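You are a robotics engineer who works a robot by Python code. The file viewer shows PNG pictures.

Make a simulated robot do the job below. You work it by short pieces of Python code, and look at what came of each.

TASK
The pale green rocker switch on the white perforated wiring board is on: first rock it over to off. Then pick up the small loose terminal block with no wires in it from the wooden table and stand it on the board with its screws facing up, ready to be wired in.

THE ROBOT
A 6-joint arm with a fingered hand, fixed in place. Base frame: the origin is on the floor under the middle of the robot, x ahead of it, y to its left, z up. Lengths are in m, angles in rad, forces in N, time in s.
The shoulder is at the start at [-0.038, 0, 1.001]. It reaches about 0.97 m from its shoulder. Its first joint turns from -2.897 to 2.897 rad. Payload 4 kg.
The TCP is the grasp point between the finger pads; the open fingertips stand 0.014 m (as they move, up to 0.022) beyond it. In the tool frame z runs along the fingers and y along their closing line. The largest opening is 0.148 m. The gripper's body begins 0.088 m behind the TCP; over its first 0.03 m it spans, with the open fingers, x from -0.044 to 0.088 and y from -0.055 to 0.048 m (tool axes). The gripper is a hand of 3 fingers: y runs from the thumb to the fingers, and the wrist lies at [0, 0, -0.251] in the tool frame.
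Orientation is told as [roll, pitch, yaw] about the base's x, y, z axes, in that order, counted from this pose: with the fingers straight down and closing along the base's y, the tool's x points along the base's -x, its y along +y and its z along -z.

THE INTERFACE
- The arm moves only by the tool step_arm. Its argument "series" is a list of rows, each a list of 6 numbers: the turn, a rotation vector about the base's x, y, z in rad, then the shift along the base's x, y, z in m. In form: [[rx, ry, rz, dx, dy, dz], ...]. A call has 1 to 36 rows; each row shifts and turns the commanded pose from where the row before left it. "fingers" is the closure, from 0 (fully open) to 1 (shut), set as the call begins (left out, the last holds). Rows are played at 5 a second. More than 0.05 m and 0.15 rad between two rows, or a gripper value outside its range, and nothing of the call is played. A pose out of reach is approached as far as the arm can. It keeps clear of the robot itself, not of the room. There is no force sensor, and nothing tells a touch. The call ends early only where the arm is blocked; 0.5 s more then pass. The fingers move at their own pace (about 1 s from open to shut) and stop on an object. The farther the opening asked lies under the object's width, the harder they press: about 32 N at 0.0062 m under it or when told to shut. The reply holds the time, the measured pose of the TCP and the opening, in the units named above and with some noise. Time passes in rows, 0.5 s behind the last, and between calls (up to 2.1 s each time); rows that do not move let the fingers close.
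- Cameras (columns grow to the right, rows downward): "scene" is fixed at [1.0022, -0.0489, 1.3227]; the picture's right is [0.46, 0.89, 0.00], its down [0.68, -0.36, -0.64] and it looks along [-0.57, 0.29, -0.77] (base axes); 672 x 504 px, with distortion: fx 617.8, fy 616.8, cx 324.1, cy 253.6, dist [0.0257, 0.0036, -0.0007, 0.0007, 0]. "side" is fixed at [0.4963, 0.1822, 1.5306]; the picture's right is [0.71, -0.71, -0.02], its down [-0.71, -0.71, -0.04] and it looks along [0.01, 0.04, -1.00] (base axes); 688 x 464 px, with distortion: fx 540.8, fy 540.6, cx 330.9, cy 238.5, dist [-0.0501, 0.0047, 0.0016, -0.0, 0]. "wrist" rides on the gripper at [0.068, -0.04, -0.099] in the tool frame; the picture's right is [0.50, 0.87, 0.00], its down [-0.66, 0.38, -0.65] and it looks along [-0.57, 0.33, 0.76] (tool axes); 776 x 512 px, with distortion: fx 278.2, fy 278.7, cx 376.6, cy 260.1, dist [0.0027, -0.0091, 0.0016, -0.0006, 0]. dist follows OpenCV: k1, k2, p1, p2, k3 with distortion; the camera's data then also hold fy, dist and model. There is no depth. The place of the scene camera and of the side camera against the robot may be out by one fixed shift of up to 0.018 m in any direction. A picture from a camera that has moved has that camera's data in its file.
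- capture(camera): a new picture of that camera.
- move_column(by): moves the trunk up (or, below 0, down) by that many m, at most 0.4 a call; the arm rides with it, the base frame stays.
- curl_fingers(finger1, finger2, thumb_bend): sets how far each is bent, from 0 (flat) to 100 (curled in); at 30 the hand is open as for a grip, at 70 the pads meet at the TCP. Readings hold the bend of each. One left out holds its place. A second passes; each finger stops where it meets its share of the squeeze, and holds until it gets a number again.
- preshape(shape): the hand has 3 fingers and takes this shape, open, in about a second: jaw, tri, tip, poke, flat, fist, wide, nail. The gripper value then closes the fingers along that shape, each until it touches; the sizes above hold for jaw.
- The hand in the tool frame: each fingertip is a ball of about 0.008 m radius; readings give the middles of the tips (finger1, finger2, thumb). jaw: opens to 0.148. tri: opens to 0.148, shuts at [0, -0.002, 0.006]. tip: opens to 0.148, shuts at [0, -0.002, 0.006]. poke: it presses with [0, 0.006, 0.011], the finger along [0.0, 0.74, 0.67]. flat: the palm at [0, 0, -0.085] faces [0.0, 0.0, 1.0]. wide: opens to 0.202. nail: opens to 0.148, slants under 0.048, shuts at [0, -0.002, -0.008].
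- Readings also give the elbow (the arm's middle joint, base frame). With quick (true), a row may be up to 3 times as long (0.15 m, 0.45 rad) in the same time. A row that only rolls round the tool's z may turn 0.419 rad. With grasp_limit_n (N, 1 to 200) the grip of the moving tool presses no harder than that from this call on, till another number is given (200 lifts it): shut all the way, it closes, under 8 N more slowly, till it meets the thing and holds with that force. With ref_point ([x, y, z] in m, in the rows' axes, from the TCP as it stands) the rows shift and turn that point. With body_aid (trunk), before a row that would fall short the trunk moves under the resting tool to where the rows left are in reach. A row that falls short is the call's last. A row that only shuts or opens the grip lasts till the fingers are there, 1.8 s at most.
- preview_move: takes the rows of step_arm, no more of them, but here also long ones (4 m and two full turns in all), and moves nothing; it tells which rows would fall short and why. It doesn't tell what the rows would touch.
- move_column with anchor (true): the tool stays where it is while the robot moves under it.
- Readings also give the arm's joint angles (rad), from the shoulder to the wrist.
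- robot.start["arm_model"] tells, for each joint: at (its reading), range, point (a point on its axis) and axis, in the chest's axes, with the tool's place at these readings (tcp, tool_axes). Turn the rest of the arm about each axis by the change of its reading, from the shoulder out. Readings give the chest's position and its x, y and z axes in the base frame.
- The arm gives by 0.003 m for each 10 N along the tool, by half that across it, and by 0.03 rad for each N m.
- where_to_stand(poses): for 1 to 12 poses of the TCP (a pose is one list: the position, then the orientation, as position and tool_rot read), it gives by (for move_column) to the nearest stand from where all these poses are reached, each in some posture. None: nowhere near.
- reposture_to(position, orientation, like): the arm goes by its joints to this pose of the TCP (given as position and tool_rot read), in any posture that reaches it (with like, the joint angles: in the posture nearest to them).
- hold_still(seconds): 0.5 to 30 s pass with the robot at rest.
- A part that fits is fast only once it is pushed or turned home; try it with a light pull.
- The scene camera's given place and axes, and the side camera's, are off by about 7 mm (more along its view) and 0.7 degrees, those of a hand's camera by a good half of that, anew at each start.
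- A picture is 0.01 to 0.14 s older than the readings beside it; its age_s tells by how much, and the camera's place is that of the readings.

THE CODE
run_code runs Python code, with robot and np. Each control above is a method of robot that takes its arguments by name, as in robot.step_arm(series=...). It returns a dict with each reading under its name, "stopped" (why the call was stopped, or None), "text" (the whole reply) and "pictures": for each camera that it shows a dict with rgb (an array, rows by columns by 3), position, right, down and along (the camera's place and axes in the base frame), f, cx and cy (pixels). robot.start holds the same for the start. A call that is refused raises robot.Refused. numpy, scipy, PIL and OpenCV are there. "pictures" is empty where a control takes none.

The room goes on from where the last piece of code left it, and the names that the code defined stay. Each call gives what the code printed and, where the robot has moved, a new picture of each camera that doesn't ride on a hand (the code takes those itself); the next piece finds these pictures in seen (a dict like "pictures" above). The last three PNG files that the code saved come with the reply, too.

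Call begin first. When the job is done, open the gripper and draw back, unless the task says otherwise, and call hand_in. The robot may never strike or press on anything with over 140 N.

Request:
begin()

```text
The code runs in /workdir/runs/start0.
time_s: 0.0
position: [0.4822, -0.0225, 0.8615]
tool_rot: [0.0, 0.0, 0.0]
opening: 0.1481
shape: jaw
bend: [30.0, 30.0, 30.0]
fingertips: [[0.0703, 0.0408, 0.0061], [-0.0709, 0.0413, 0.0062], [-0.0002, -0.0817, 0.006]]
joint angles: [0.047, 0.354, 0.0, 1.7, 0.012, 0.89, -1.623]
elbow: [0.1925, -0.0064, 1.2991]
trunk travel left (down, up): [-0.15, 0.167]
chest position: [-0.0665, 0.0012, 1.0075]
chest axes: [[0.9806, 0.0004, -0.196], [-0.0004, 1.0, 0.0], [0.196, 0.0001, 0.9806]]
at 0 s; pictures: scene, side
```

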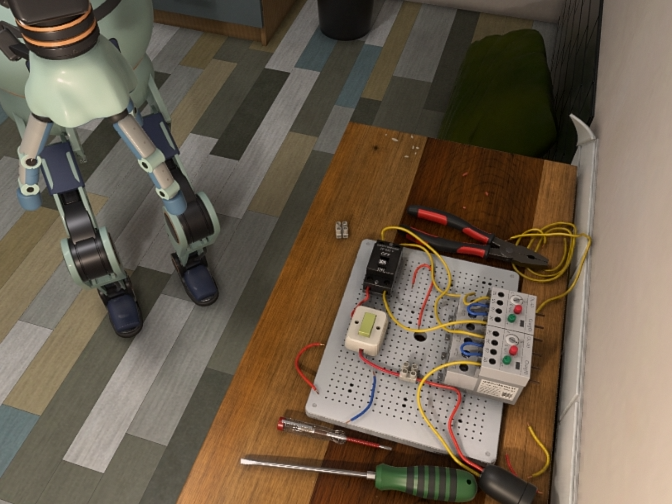

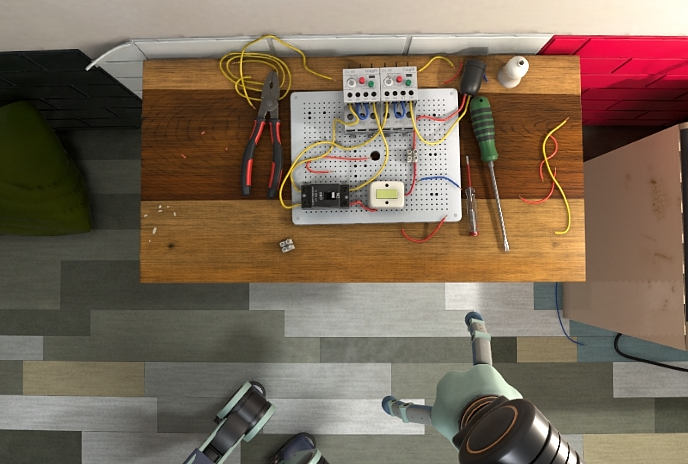

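```python
import numpy as np, cv2
from PIL import Image
print(robot.start.keys())
for k,v in robot.start.items():
    if k!='pictures': print(k, v)
for k,p in robot.start['pictures'].items():
    print(k,{a:b for a,b in p.items() if a!='rgb'})
def crop(p,x0,y0,x1,y1,s,name):
    im=Image.fromarray(p['rgb'] if isinstance(p,dict) else p).crop((x0,y0,x1,y1)).resize(((x1-x0)*s,(y1-y0)*s),Image.LANCZOS); im.save(name)
P0=robot.start['pictures']
crop(P0['scene'],290,200,550,460,4,'a.png')
crop(P0['side'],260,60,500,270,5,'b.png')
w=robot.capture(camera='wrist')
print(w.keys(), w['text'])
Image.fromarray(w['pictures']['wrist']['rgb']).save('c.png')
```

```text
dict_keys(['stopped', 'text', 'time_s', 'position', 'tool_rot', 'opening', 'shape', 'bend', 'fingertips', 'joint angles', 'elbow', 'trunk travel left (down, up)', 'chest position', 'chest axes', 'pictures', 'arm_model'])
stopped None
text time_s: 0.0
position: [0.4822, -0.0225, 0.8615]
tool_rot: [0.0, 0.0, 0.0]
opening: 0.1481
shape: jaw
bend: [30.0, 30.0, 30.0]
fingertips: [[0.0703, 0.0408, 0.0061], [-0.0709, 0.0413, 0.0062], [-0.0002, -0.0817, 0.006]]
joint angles: [0.047, 0.354, 0.0, 1.7, 0.012, 0.89, -1.623]
elbow: [0.1925, -0.0064, 1.2991]
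trunk travel left (down, up): [-0.15, 0.167]
chest position: [-0.0665, 0.0012, 1.0075]
chest axes: [[0.9806, 0.0004, -0.196], [-0.0004, 1.0, 0.0], [0.196, 0.0001, 0.9806]]
time_s 0.0
position [0.4822, -0.0225, 0.8615]
tool_rot [0.0, 0.0, 0.0]
opening 0.1481
shape jaw
bend [30.0, 30.0, 30.0]
fingertips [[0.0703, 0.0408, 0.0061], [-0.0709, 0.0413, 0.0062], [-0.0002, -0.0817, 0.006]]
joint angles [0.047, 0.354, 0.0, 1.7, 0.012, 0.89, -1.623]
elbow [0.1925, -0.0064, 1.2991]
trunk travel left (down, up) [-0.15, 0.167]
chest position [-0.0665, 0.0012, 1.0075]
chest axes [[0.9806, 0.0004, -0.196], [-0.0004, 1.0, 0.0], [0.196, 0.0001, 0.9806]]
arm_model {'at': [0.04625, 0.35483, 0.0, 1.69943, 0.01169, 0.89012, -1.62385], 'range': [[-2.86234, 2.86234], [-1.46608, 2.05949], [0.0, 0.0], [0.03491, 2.56563], [-2.86234, 2.86234], [-2.00713, 2.00713], [-3.00197, 3.00197]], 'point': [[0.03, 0.0, -0.1675], [0.03, 0.0, 0.0], [0.069, -0.0018, 0.1053], [0.1956, -0.0077, 0.3379], [0.311, -0.013, 0.3201], [0.5189, -0.0226, 0.2108], [0.5326, -0.0226, 0.1422]], 'axis': [[0.0, 0.0, -1.0], [0.0463, 0.9989, 0.0], [0.0, 0.0, 0.0], [0.0463, 0.9989, 0.0], [0.8844, -0.0409, -0.4649], [0.0517, 0.9986, 0.0103], [0.196, 0.0, -0.9806]], 'slides': [False, False, False, False, False, False, False], 'tcp': [0.568, -0.0226, -0.035], 'tool_axes': [[-0.9806, -0.0004, -0.196], [-0.0004, 1.0, -0.0001], [0.196, 0.0, -0.9806]]}
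scene {'position': array([ 1.0022, -0.0489,  1.3227]), 'right': array([0.4621, 0.8868, 0.    ]), 'down': array([ 0.6827, -0.3558, -0.6382]), 'along': array([-0.566 ,  0.295 , -0.7698]), 'f': 617.8, 'cx': 324.1, 'cy': 253.6, 'fy': 616.8, 'dist': array([ 0.0257,  0.0036, -0.0007,  0.0007,  0.    ]), 'model': 'radial', 'age_s': 0.114}
wrist {'position': array([ 0.4143, -0.0615,  0.9608]), 'right': array([-0.5003,  0.8658,  0.0014]), 'down': array([0.6557, 0.3777, 0.6538]), 'along': array([ 0.5655,  0.328 , -0.7567]), 'f': 278.2, 'cx': 376.6, 'cy': 260.1, 'fy': 278.7, 'dist': array([ 0.0027, -0.0091,  0.0016, -0.0006,  0.    ]), 'model': 'radial', 'age_s': 0.028}
side {'position': array([0.4963, 0.1822, 1.5306]), 'right': array([ 0.7072, -0.7067, -0.0205]), 'down': array([-0.7069, -0.7064, -0.0373]), 'along': array([ 0.0119,  0.0408, -0.9991]), 'f': 540.8, 'cx': 330.9, 'cy': 238.5, 'fy': 540.6, 'dist': array([-0.0501,  0.0047,  0.0016, -0.    ,  0.    ]), 'model': 'radial', 'age_s': 0.128}
dict_keys(['stopped', 'text', 'taken', 'pictures']) taken
at 0 s; pictures: a.png, b.png, c.png
```

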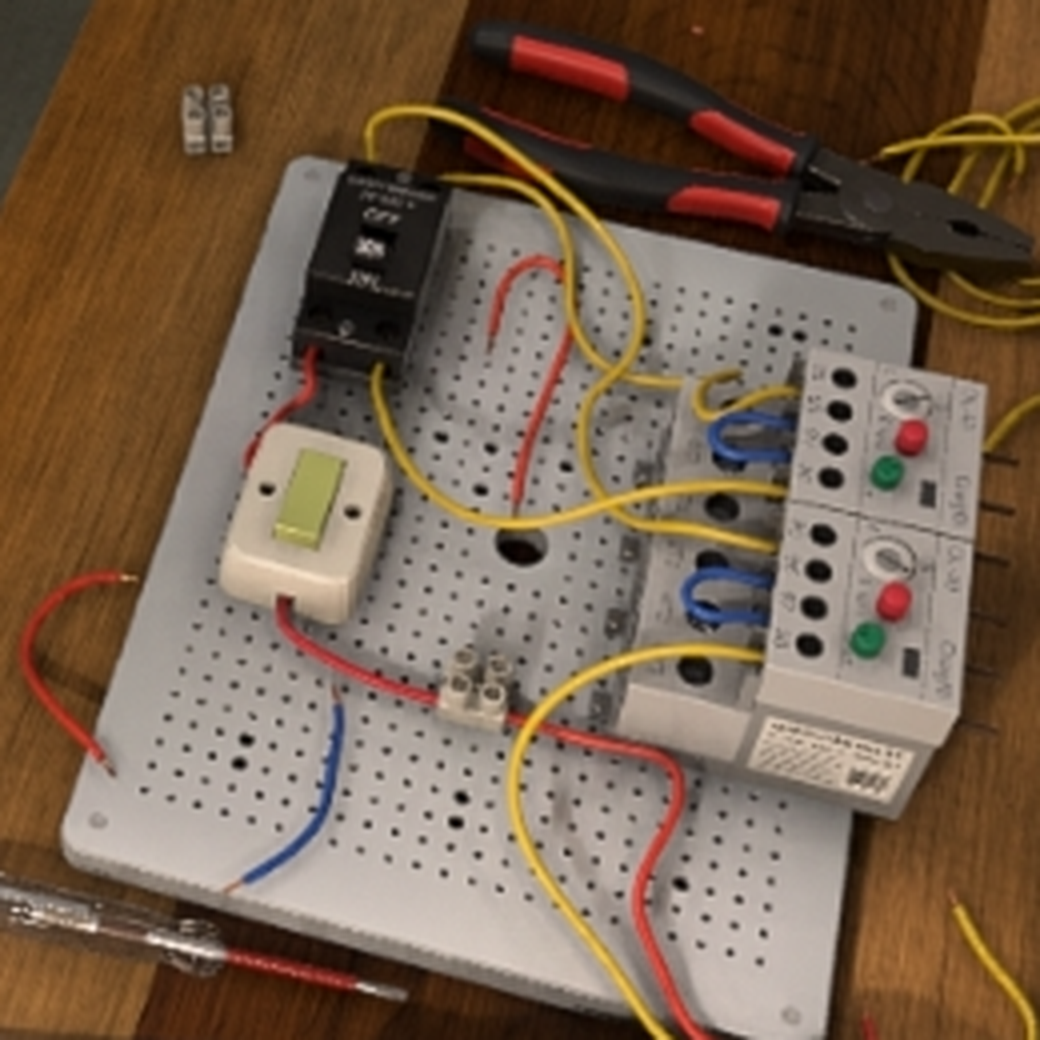

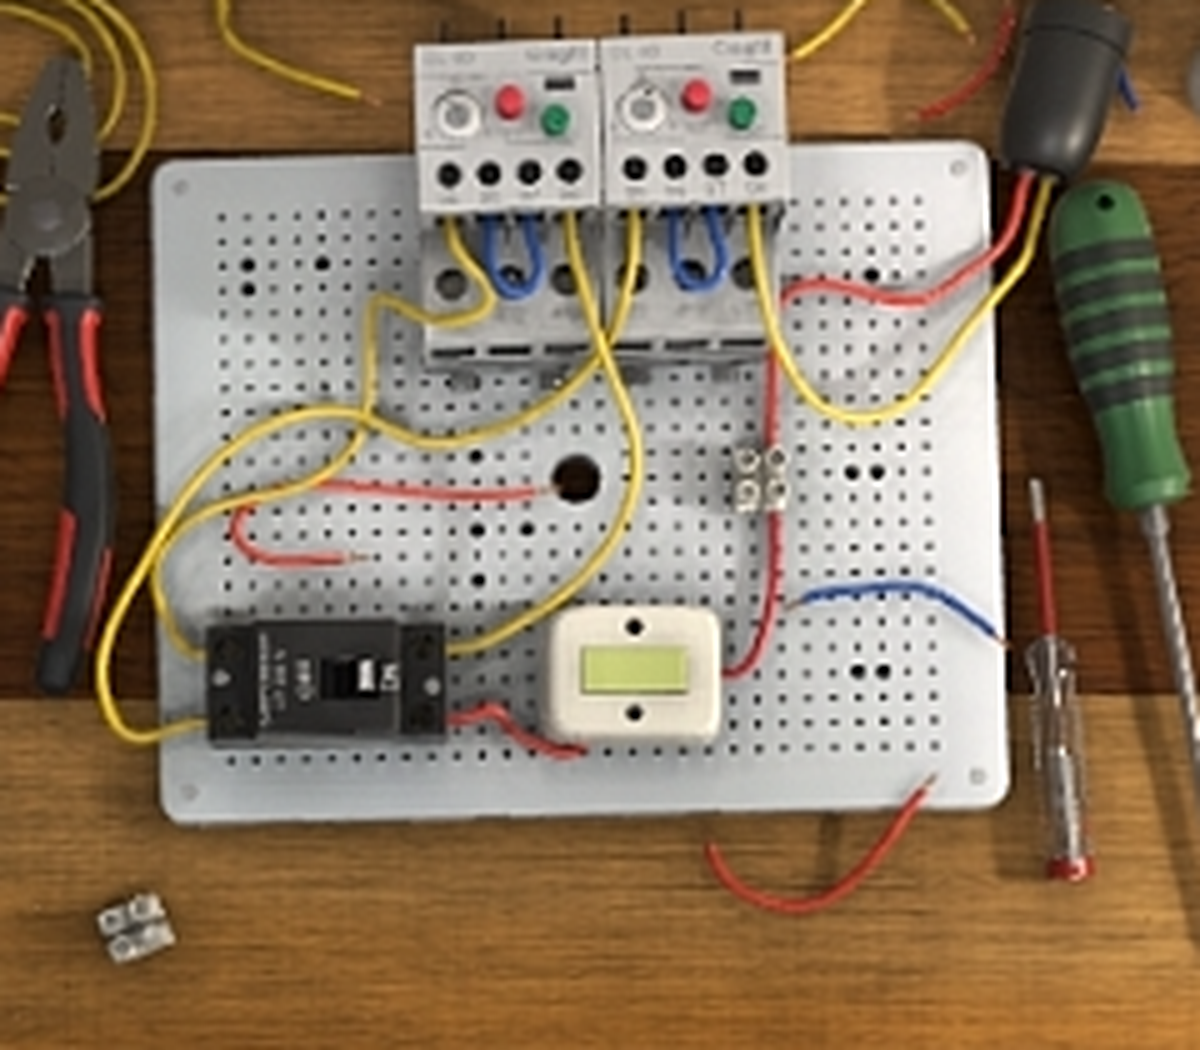

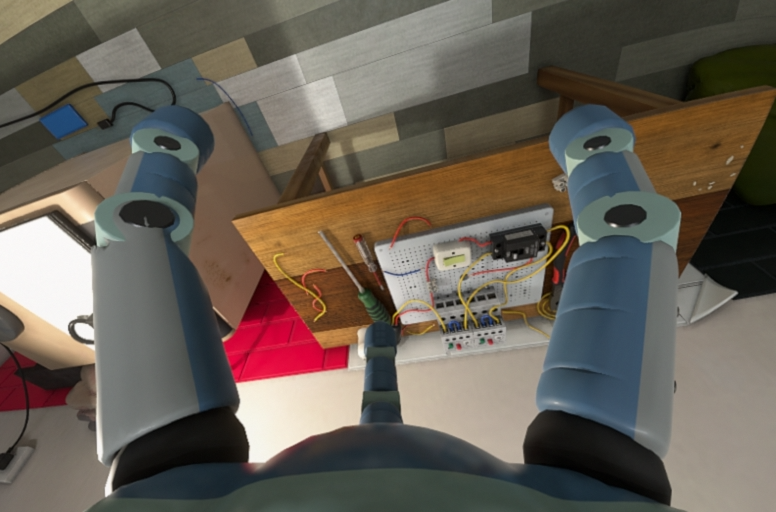

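```python
from scipy.spatial.transform import Rotation as Rot
def Kd(p):
    return np.array([[p['f'],0,p['cx']],[0,p['fy'],p['cy']],[0,0,1.]]), np.array(p['dist'],float)
def Rc(p):
    R=np.array([p['right'],p['down'],p['along']],float).T
    u,s,vt=np.linalg.svd(R); return u@vt
def ray(p,uv):
    K,d=Kd(p); n=cv2.undistortPoints(np.array([[uv]],float),K,d)[0,0]
    v=Rc(p)@np.array([n[0],n[1],1.]); return np.array(p['position'],float), v/np.linalg.norm(v)
def proj(p,X):
    K,d=Kd(p); X=np.atleast_2d(X); Xc=(X-np.array(p['position']))@Rc(p)
    return cv2.projectPoints(Xc.reshape(-1,1,3),np.zeros(3),np.zeros(3),K,d)[0].reshape(-1,2)
def tri(obs):
    A=np.zeros((3,3));b=np.zeros(3);rs=[]
    for p,uv in obs:
        o,v=ray(p,uv);M=np.eye(3)-np.outer(v,v);A+=M;b+=M@o;rs.append((o,M))
    X=np.linalg.solve(A,b); return X,[round(float(np.linalg.norm(M@(X-o))),4) for o,M in rs]
def onz(p,uv,z):
    o,v=ray(p,uv); return o+v*(z-o[2])/v[2]
sc=lambda x,y:(290+x/4-.5,200+y/4-.5)
sd=lambda x,y:(260+x/5-.5,60+y/5-.5)
pts={'hole':((521,547),(576,479)),'sw_s1':((267,488),(634,713)),'sw_s2':((352,512),(634,626)),
'cFL':((312,175),(189,792)),'cFR':((98,821),(978,776)),'cBL':((888,304),(180,187)),'cBR':((791,1016),(958,167)),
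'block':((207,112),(135,927)),'wblock':((477,677),(762,477)),'red1':((912,436),(510,101)),'red2':((894,600),(696,94)),
'rockA':((303,450),(583,692)),'rockB':((347,459),(583,646)),'rockC':((277,527),(686,690)),'rockD':((321,538),(686,645))}
for k,(a,b) in pts.items():
    X,r=tri([(P0['scene'],sc(*a)),(P0['side'],sd(*b))]);print(k,X.round(4),r)
X,r=tri([(P0['scene'],(349,123)),(P0['side'],(140,282))]);print('tablecorner',X.round(4),r)
X,r=tri([(P0['scene'],(376,148)),(P0['side'],(171,245))]);print('knot',X.round(4),r)
crop(P0['scene'],322,210,362,250,20,'a.png')
crop(P0['side'],267,225,307,265,20,'b.png')
crop(P0['scene'],335,295,395,365,14,'c.png')
```

```text
hole [0.6634 0.2705 0.6062] [0.0028, 0.0028]
sw_s1 [0.6163 0.1984 0.6297] [0.002, 0.002]
sw_s2 [0.6372 0.219  0.629 ] [0.0019, 0.0019]
cFL [0.4928 0.2873 0.6147] [0.0027, 0.0027]
cFR [0.687  0.0997 0.6057] [0.0013, 0.0013]
cBL [0.6398 0.4405 0.6115] [0.0046, 0.0046]
cBR [0.8358 0.2537 0.6028] [0.0024, 0.0024]
block [0.4473 0.2673 0.6158] [0.0024, 0.0024]
wblock [0.7052 0.2247 0.622 ] [0.0024, 0.0024]
red1 [0.7218 0.3646 0.6842] [0.0037, 0.0037]
red2 [0.7655 0.3241 0.682 ] [0.0032, 0.0032]
rockA [0.6093 0.2157 0.6312] [0.0024, 0.0024]
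rockB [0.6201 0.2265 0.6326] [0.0023, 0.0023]
rockC [0.6335 0.1918 0.6343] [0.0023, 0.0023]
rockD [0.6441 0.2023 0.6349] [0.0022, 0.0022]
tablecorner [0.2235 0.4033 0.6093] [0.004, 0.004]
knot [0.307  0.4104 0.6109] [0.0043, 0.0043]
at 0 s; pictures: a.png, b.png, c.png
```

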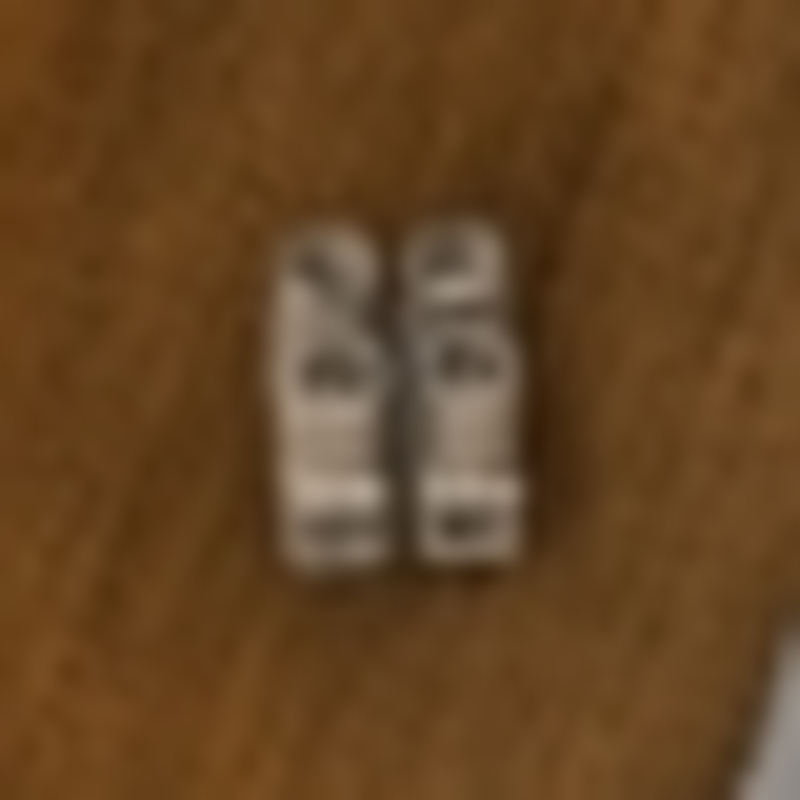

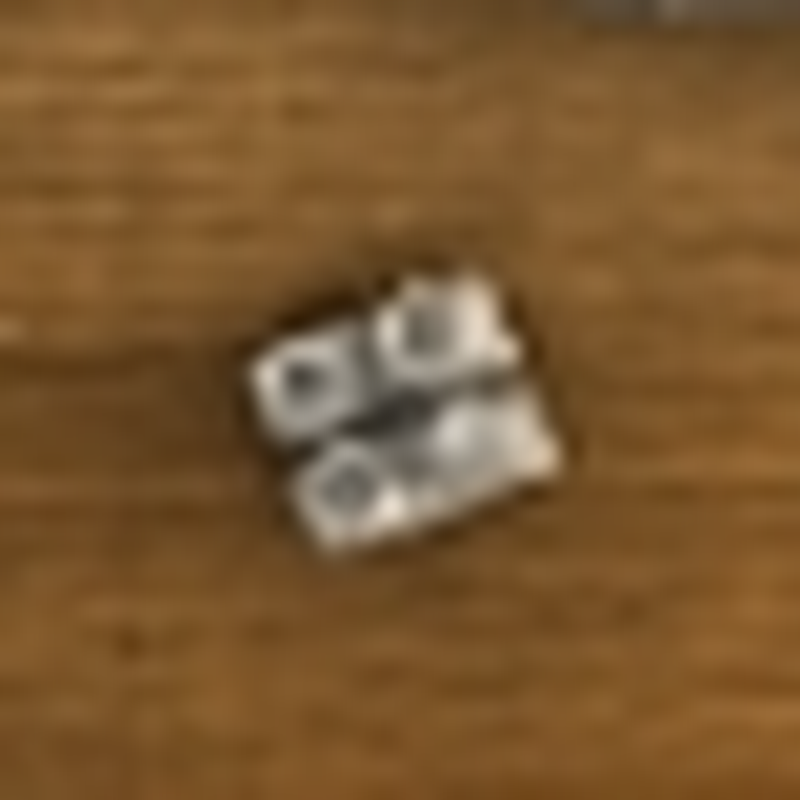

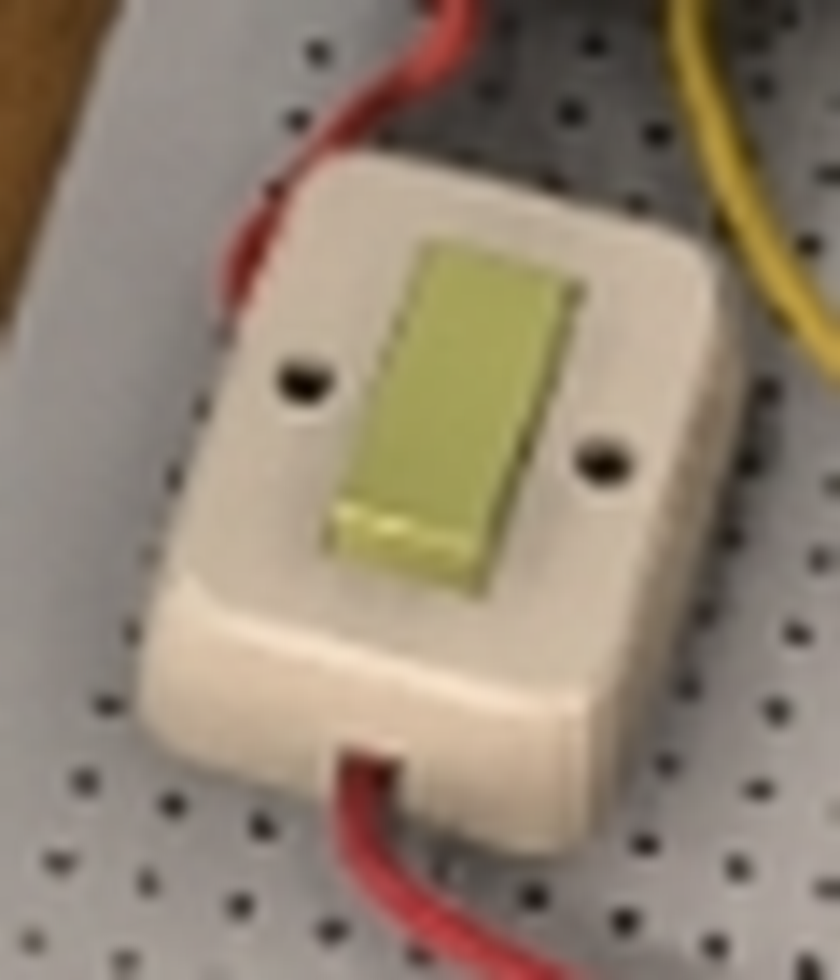

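```python
F0=np.diag([-1.,1,-1])
st=dict(robot.start)
def Rt(rpy): return Rot.from_euler('xyz',rpy).as_matrix()@F0
cmd={'p':np.array(st['position']),'R':Rot.from_euler('xyz',st['tool_rot'])}
def show(r):
    print('t',r['time_s'],'pos',r['position'],'rot',r['tool_rot'],'open',r['opening'],'bend',r['bend'],'stopped',r['stopped'])
def rows_to(p,rpy=None,step=0.03,astep=0.1):
    p=np.array(p,float); Rn=cmd['R'] if rpy is None else Rot.from_euler('xyz',rpy)
    rv=(Rn*cmd['R'].inv()).as_rotvec(); d=p-cmd['p']
    n=max(1,int(np.ceil(max(np.linalg.norm(d)/step,np.linalg.norm(rv)/astep))))
    return [list(map(float,np.r_[rv/n,d/n]))]*n,p,Rn
def go(p,rpy=None,step=0.03,astep=0.1,quiet=False,**kw):
    global st
    rows,p,Rn=rows_to(p,rpy,step,astep)
    for i in range(0,len(rows),36):
        st=robot.step_arm(series=rows[i:i+36],**kw)
        if st['stopped']: break
    if st['stopped']:
        print(st['text']); cmd['p']=np.array(st['position']); cmd['R']=Rot.from_euler('xyz',st['tool_rot'])
    else:
        cmd['p']=p; cmd['R']=Rn
    if not quiet: show(st)
    return st
W={}
def wr(name,save=None):
    p=robot.capture(camera='wrist')['pictures']['wrist']; p['st']={k:st[k] for k in ('position','tool_rot','fingertips','opening')}; W[name]=p
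    if save: Image.fromarray(p['rgb']).resize((1552,1024),Image.LANCZOS).save(save)
    return p
rows,_,_=rows_to([0.56,0.17,0.80],[0,0,0])
print(robot.preview_move(series=rows)['text'])
go([0.56,0.17,0.80],[0,0,0]); print(st['text'])
robot.hold_still(seconds=0.5)
wr('a','a.png');
```

```text
every row is in reach
fingertips at the last pose, as now bent (base frame): [[0.49, 0.211, 0.793], [0.632, 0.211, 0.793], [0.561, 0.088, 0.793]]
t 2.1 pos [0.5586, 0.1698, 0.7992] rot [-0.002, 0.001, 0.0] open 0.1481 bend [30.0, 30.0, 30.0] stopped None
time_s: 2.1
position: [0.5586, 0.1698, 0.7992]
tool_rot: [-0.002, 0.001, 0.0]
opening: 0.1481
shape: jaw
bend: [30.0, 30.0, 30.0]
fingertips: [[0.0703, 0.0408, 0.0061], [-0.0709, 0.0413, 0.0062], [-0.0002, -0.0817, 0.006]]
joint angles: [-0.286, 0.688, 0.0, 1.285, -0.068, 0.983, -1.253]
elbow: [0.2671, 0.0773, 1.2094]
joints allow a turn about the tool's z of: [4.189, -1.745]
trunk travel left (down, up): [-0.15, 0.167]
chest position: [-0.0667, 0.001, 1.0075]
chest axes: [[0.9806, 0.0001, -0.1958], [0.0, 1.0, 0.0002], [0.1958, -0.0002, 0.9806]]
at 3 s; pictures: scene, side, a.png
```

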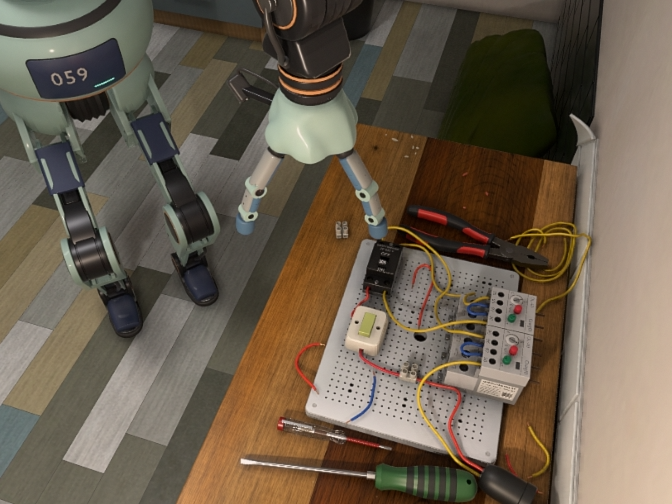

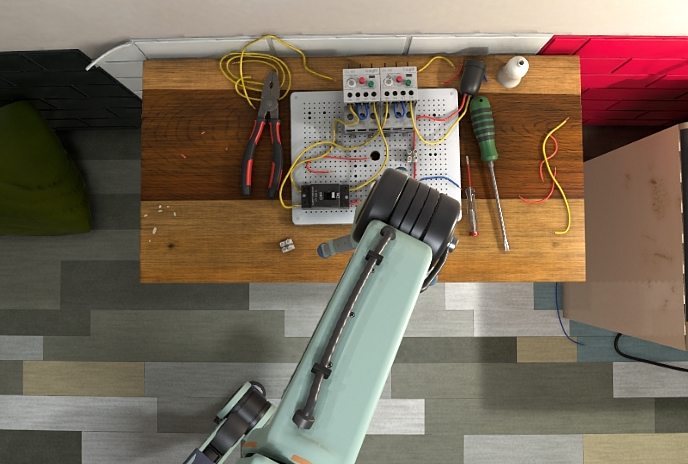

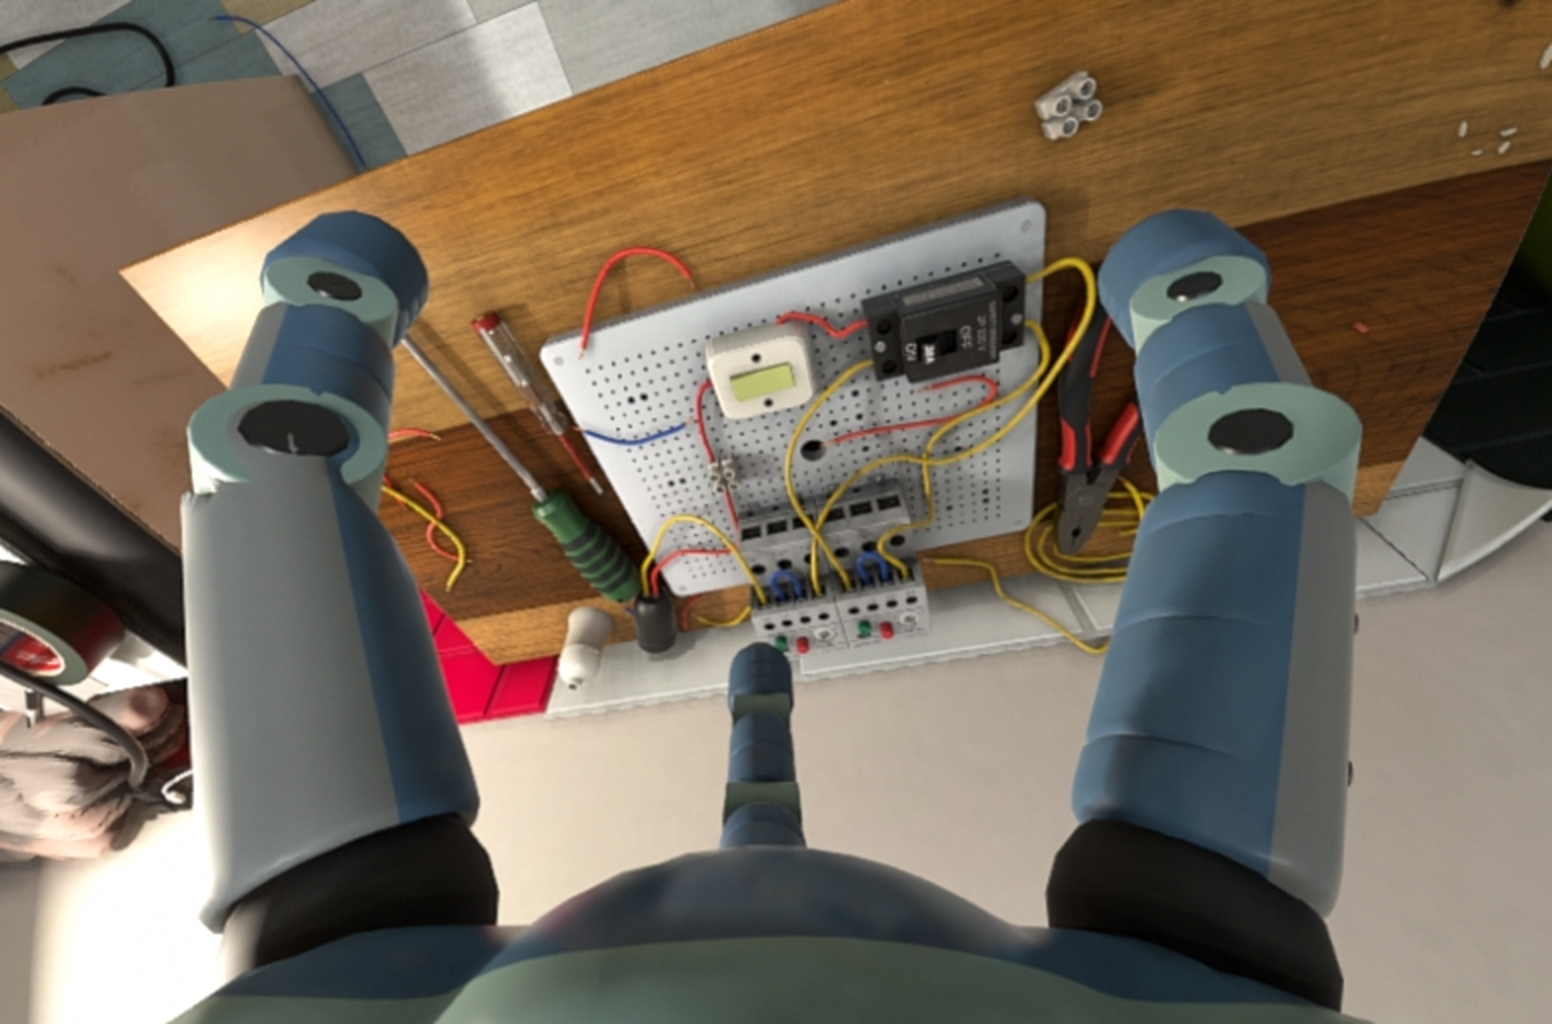

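```python
go([0.62,0.20,0.71],[0,0,0]); st=robot.hold_still(seconds=0.5); wr('b','a.png')
go([0.55,0.22,0.74],[0,0,1.3]); st=robot.hold_still(seconds=0.5); wr('c','b.png')
go([0.55,0.22,0.74],[0,0,-1.3]); st=robot.hold_still(seconds=0.5); wr('d','c.png');
```

```text
t 3.9 pos [0.6175, 0.1995, 0.7092] rot [-0.002, 0.004, 0.001] open 0.1481 bend [30.0, 30.0, 30.0] stopped None
t 7.4 pos [0.5514, 0.2199, 0.7399] rot [0.0, -0.003, 1.298] open 0.1481 bend [30.0, 30.0, 30.0] stopped None
t 13.4 pos [0.5519, 0.2198, 0.7394] rot [0.0, -0.002, -1.298] open 0.1481 bend [30.0, 30.0, 30.0] stopped None
at 14 s; pictures: scene, side, a.png, b.png, c.png
```

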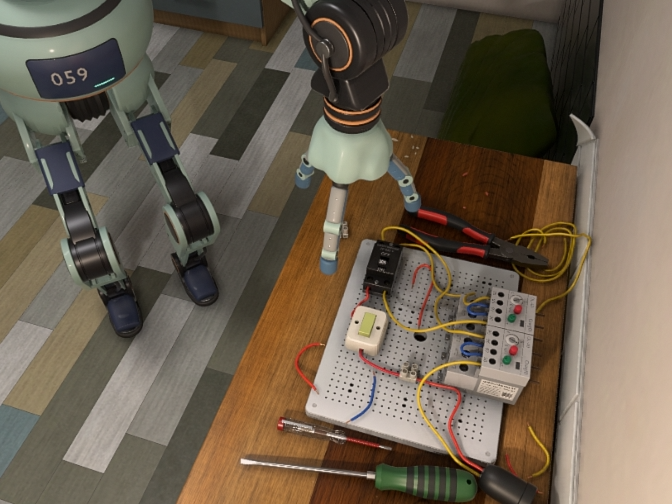

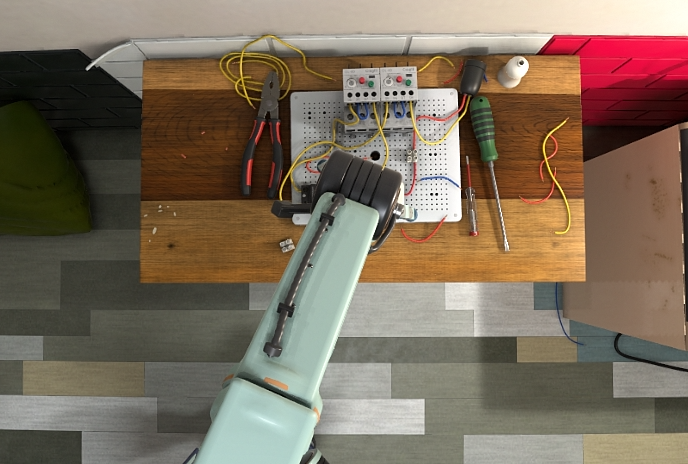

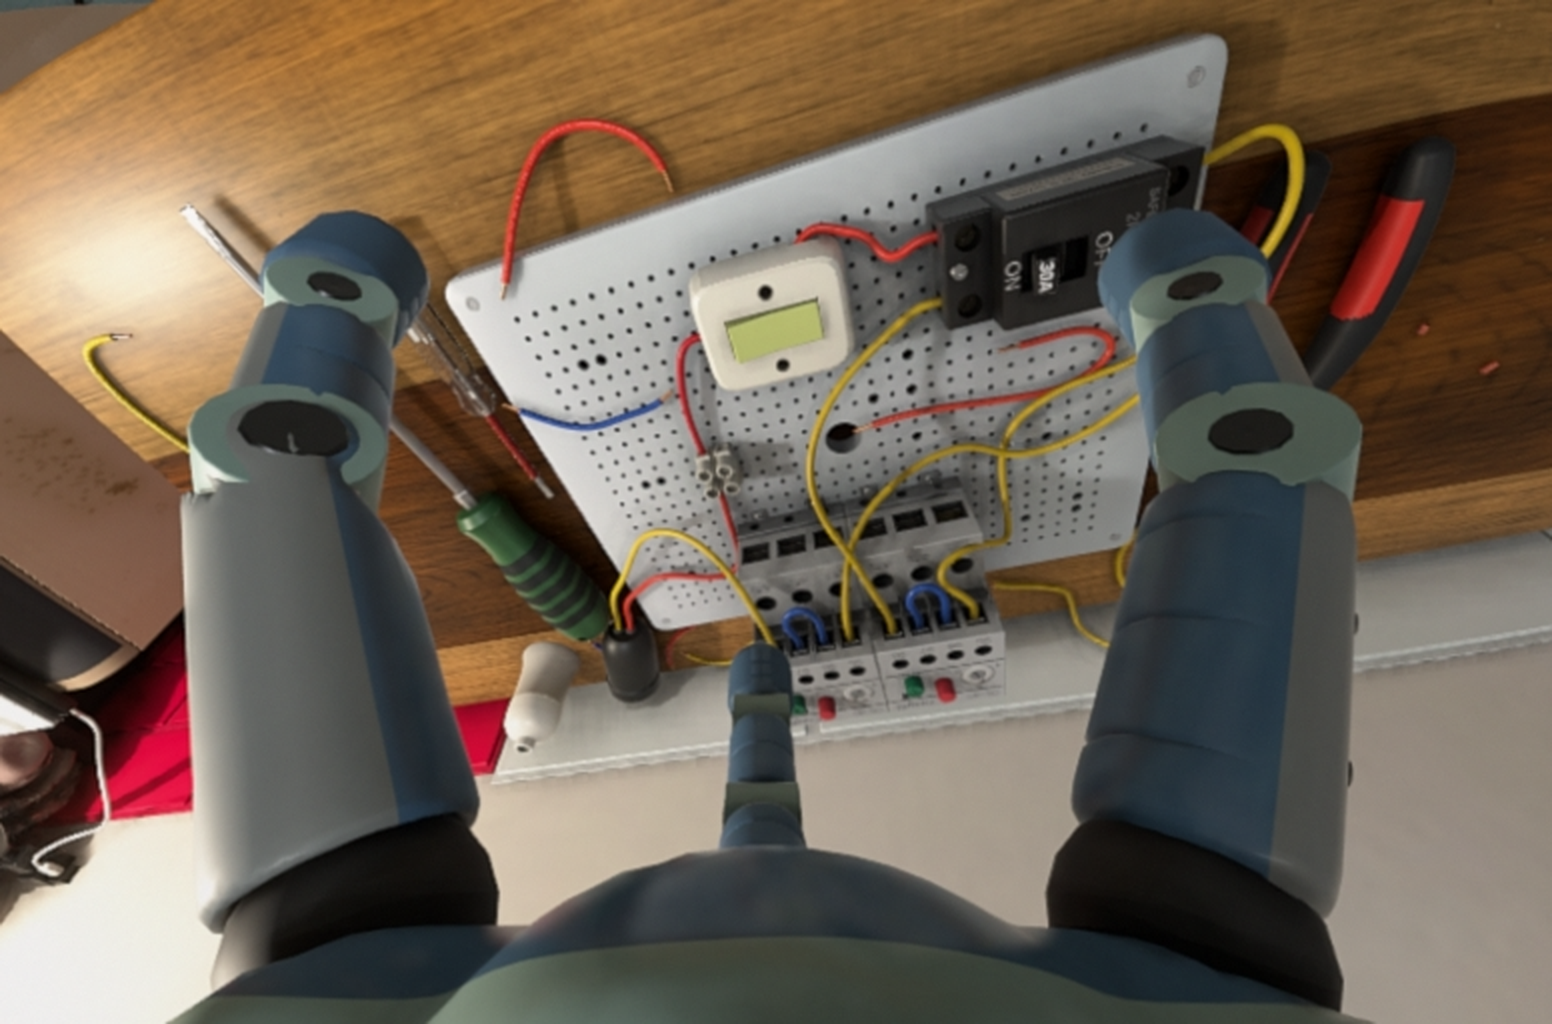

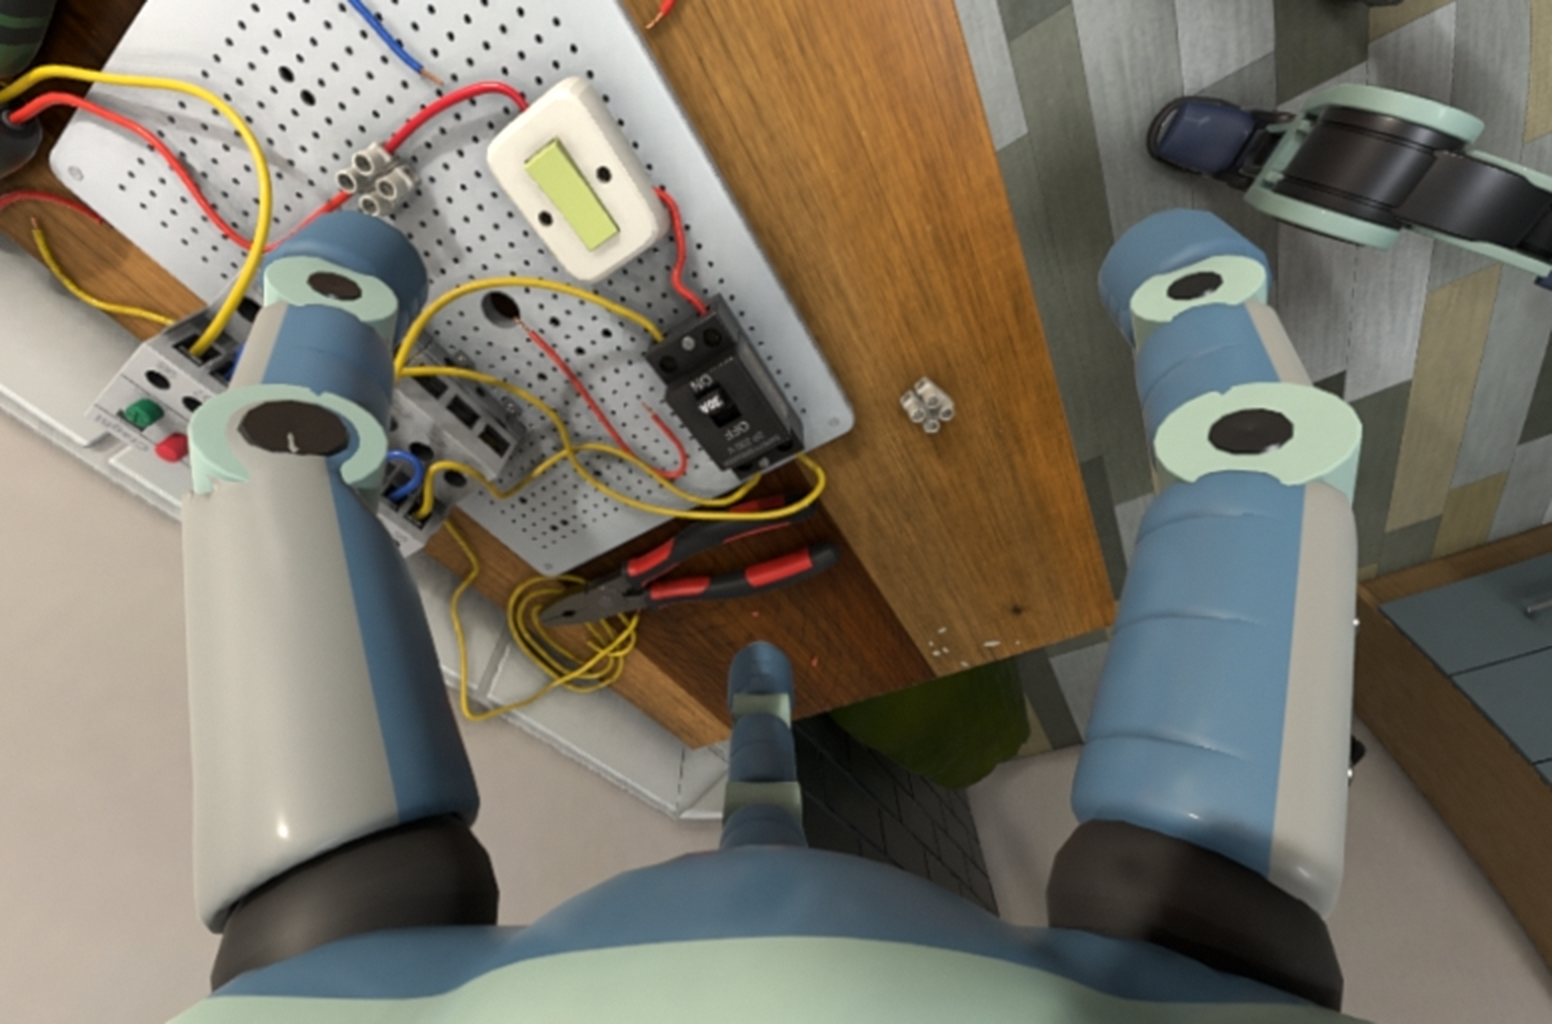

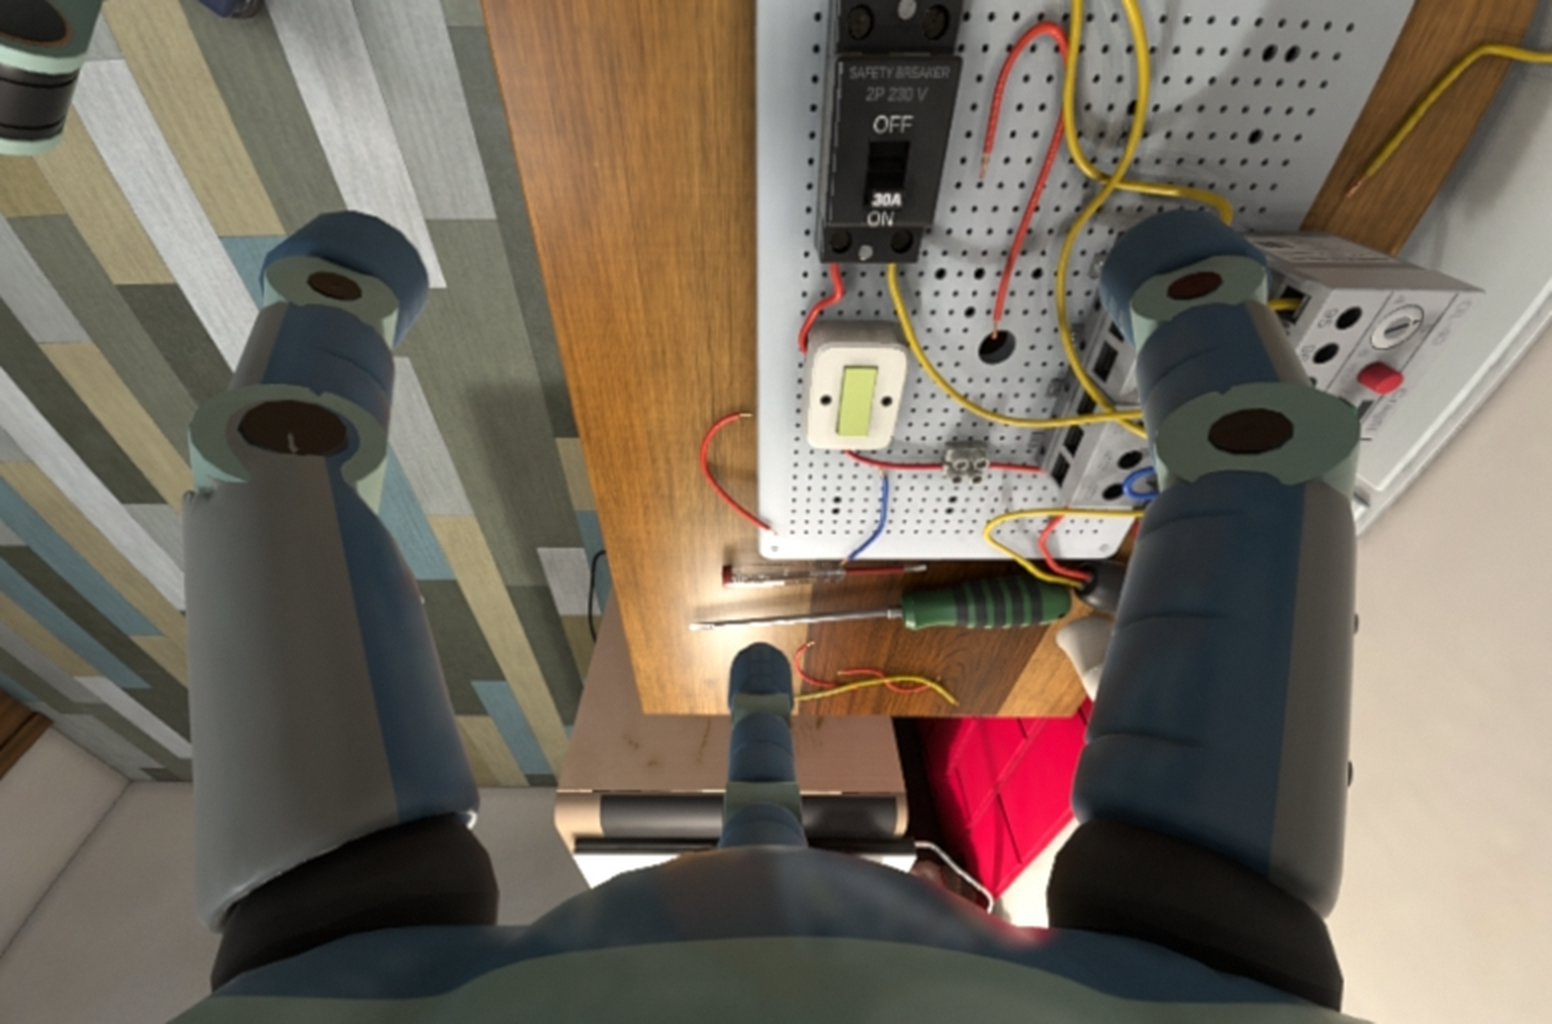

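```python
go([0.55,0.20,0.75],[0,0.45,0]); st=robot.hold_still(seconds=0.5); wr('e','a.png')
go([0.55,0.20,0.75],[0.0,-0.35,0]); st=robot.hold_still(seconds=0.5); wr('f','b.png')
go([0.46,0.27,0.71],[0,0,0]); st=robot.hold_still(seconds=0.5); wr('g','c.png');
```

```text
t 17.3 pos [0.5506, 0.2007, 0.7487] rot [-0.005, 0.443, -0.024] open 0.1481 bend [30.0, 30.0, 30.0] stopped None
t 20.0 pos [0.5487, 0.2005, 0.7495] rot [0.016, -0.359, -0.023] open 0.1481 bend [30.0, 30.0, 30.0] stopped None
t 22.0 pos [0.4589, 0.2728, 0.7099] rot [0.002, -0.012, -0.025] open 0.1481 bend [30.0, 30.0, 30.0] stopped None
at 22 s; pictures: scene, side, a.png, b.png, c.png
```

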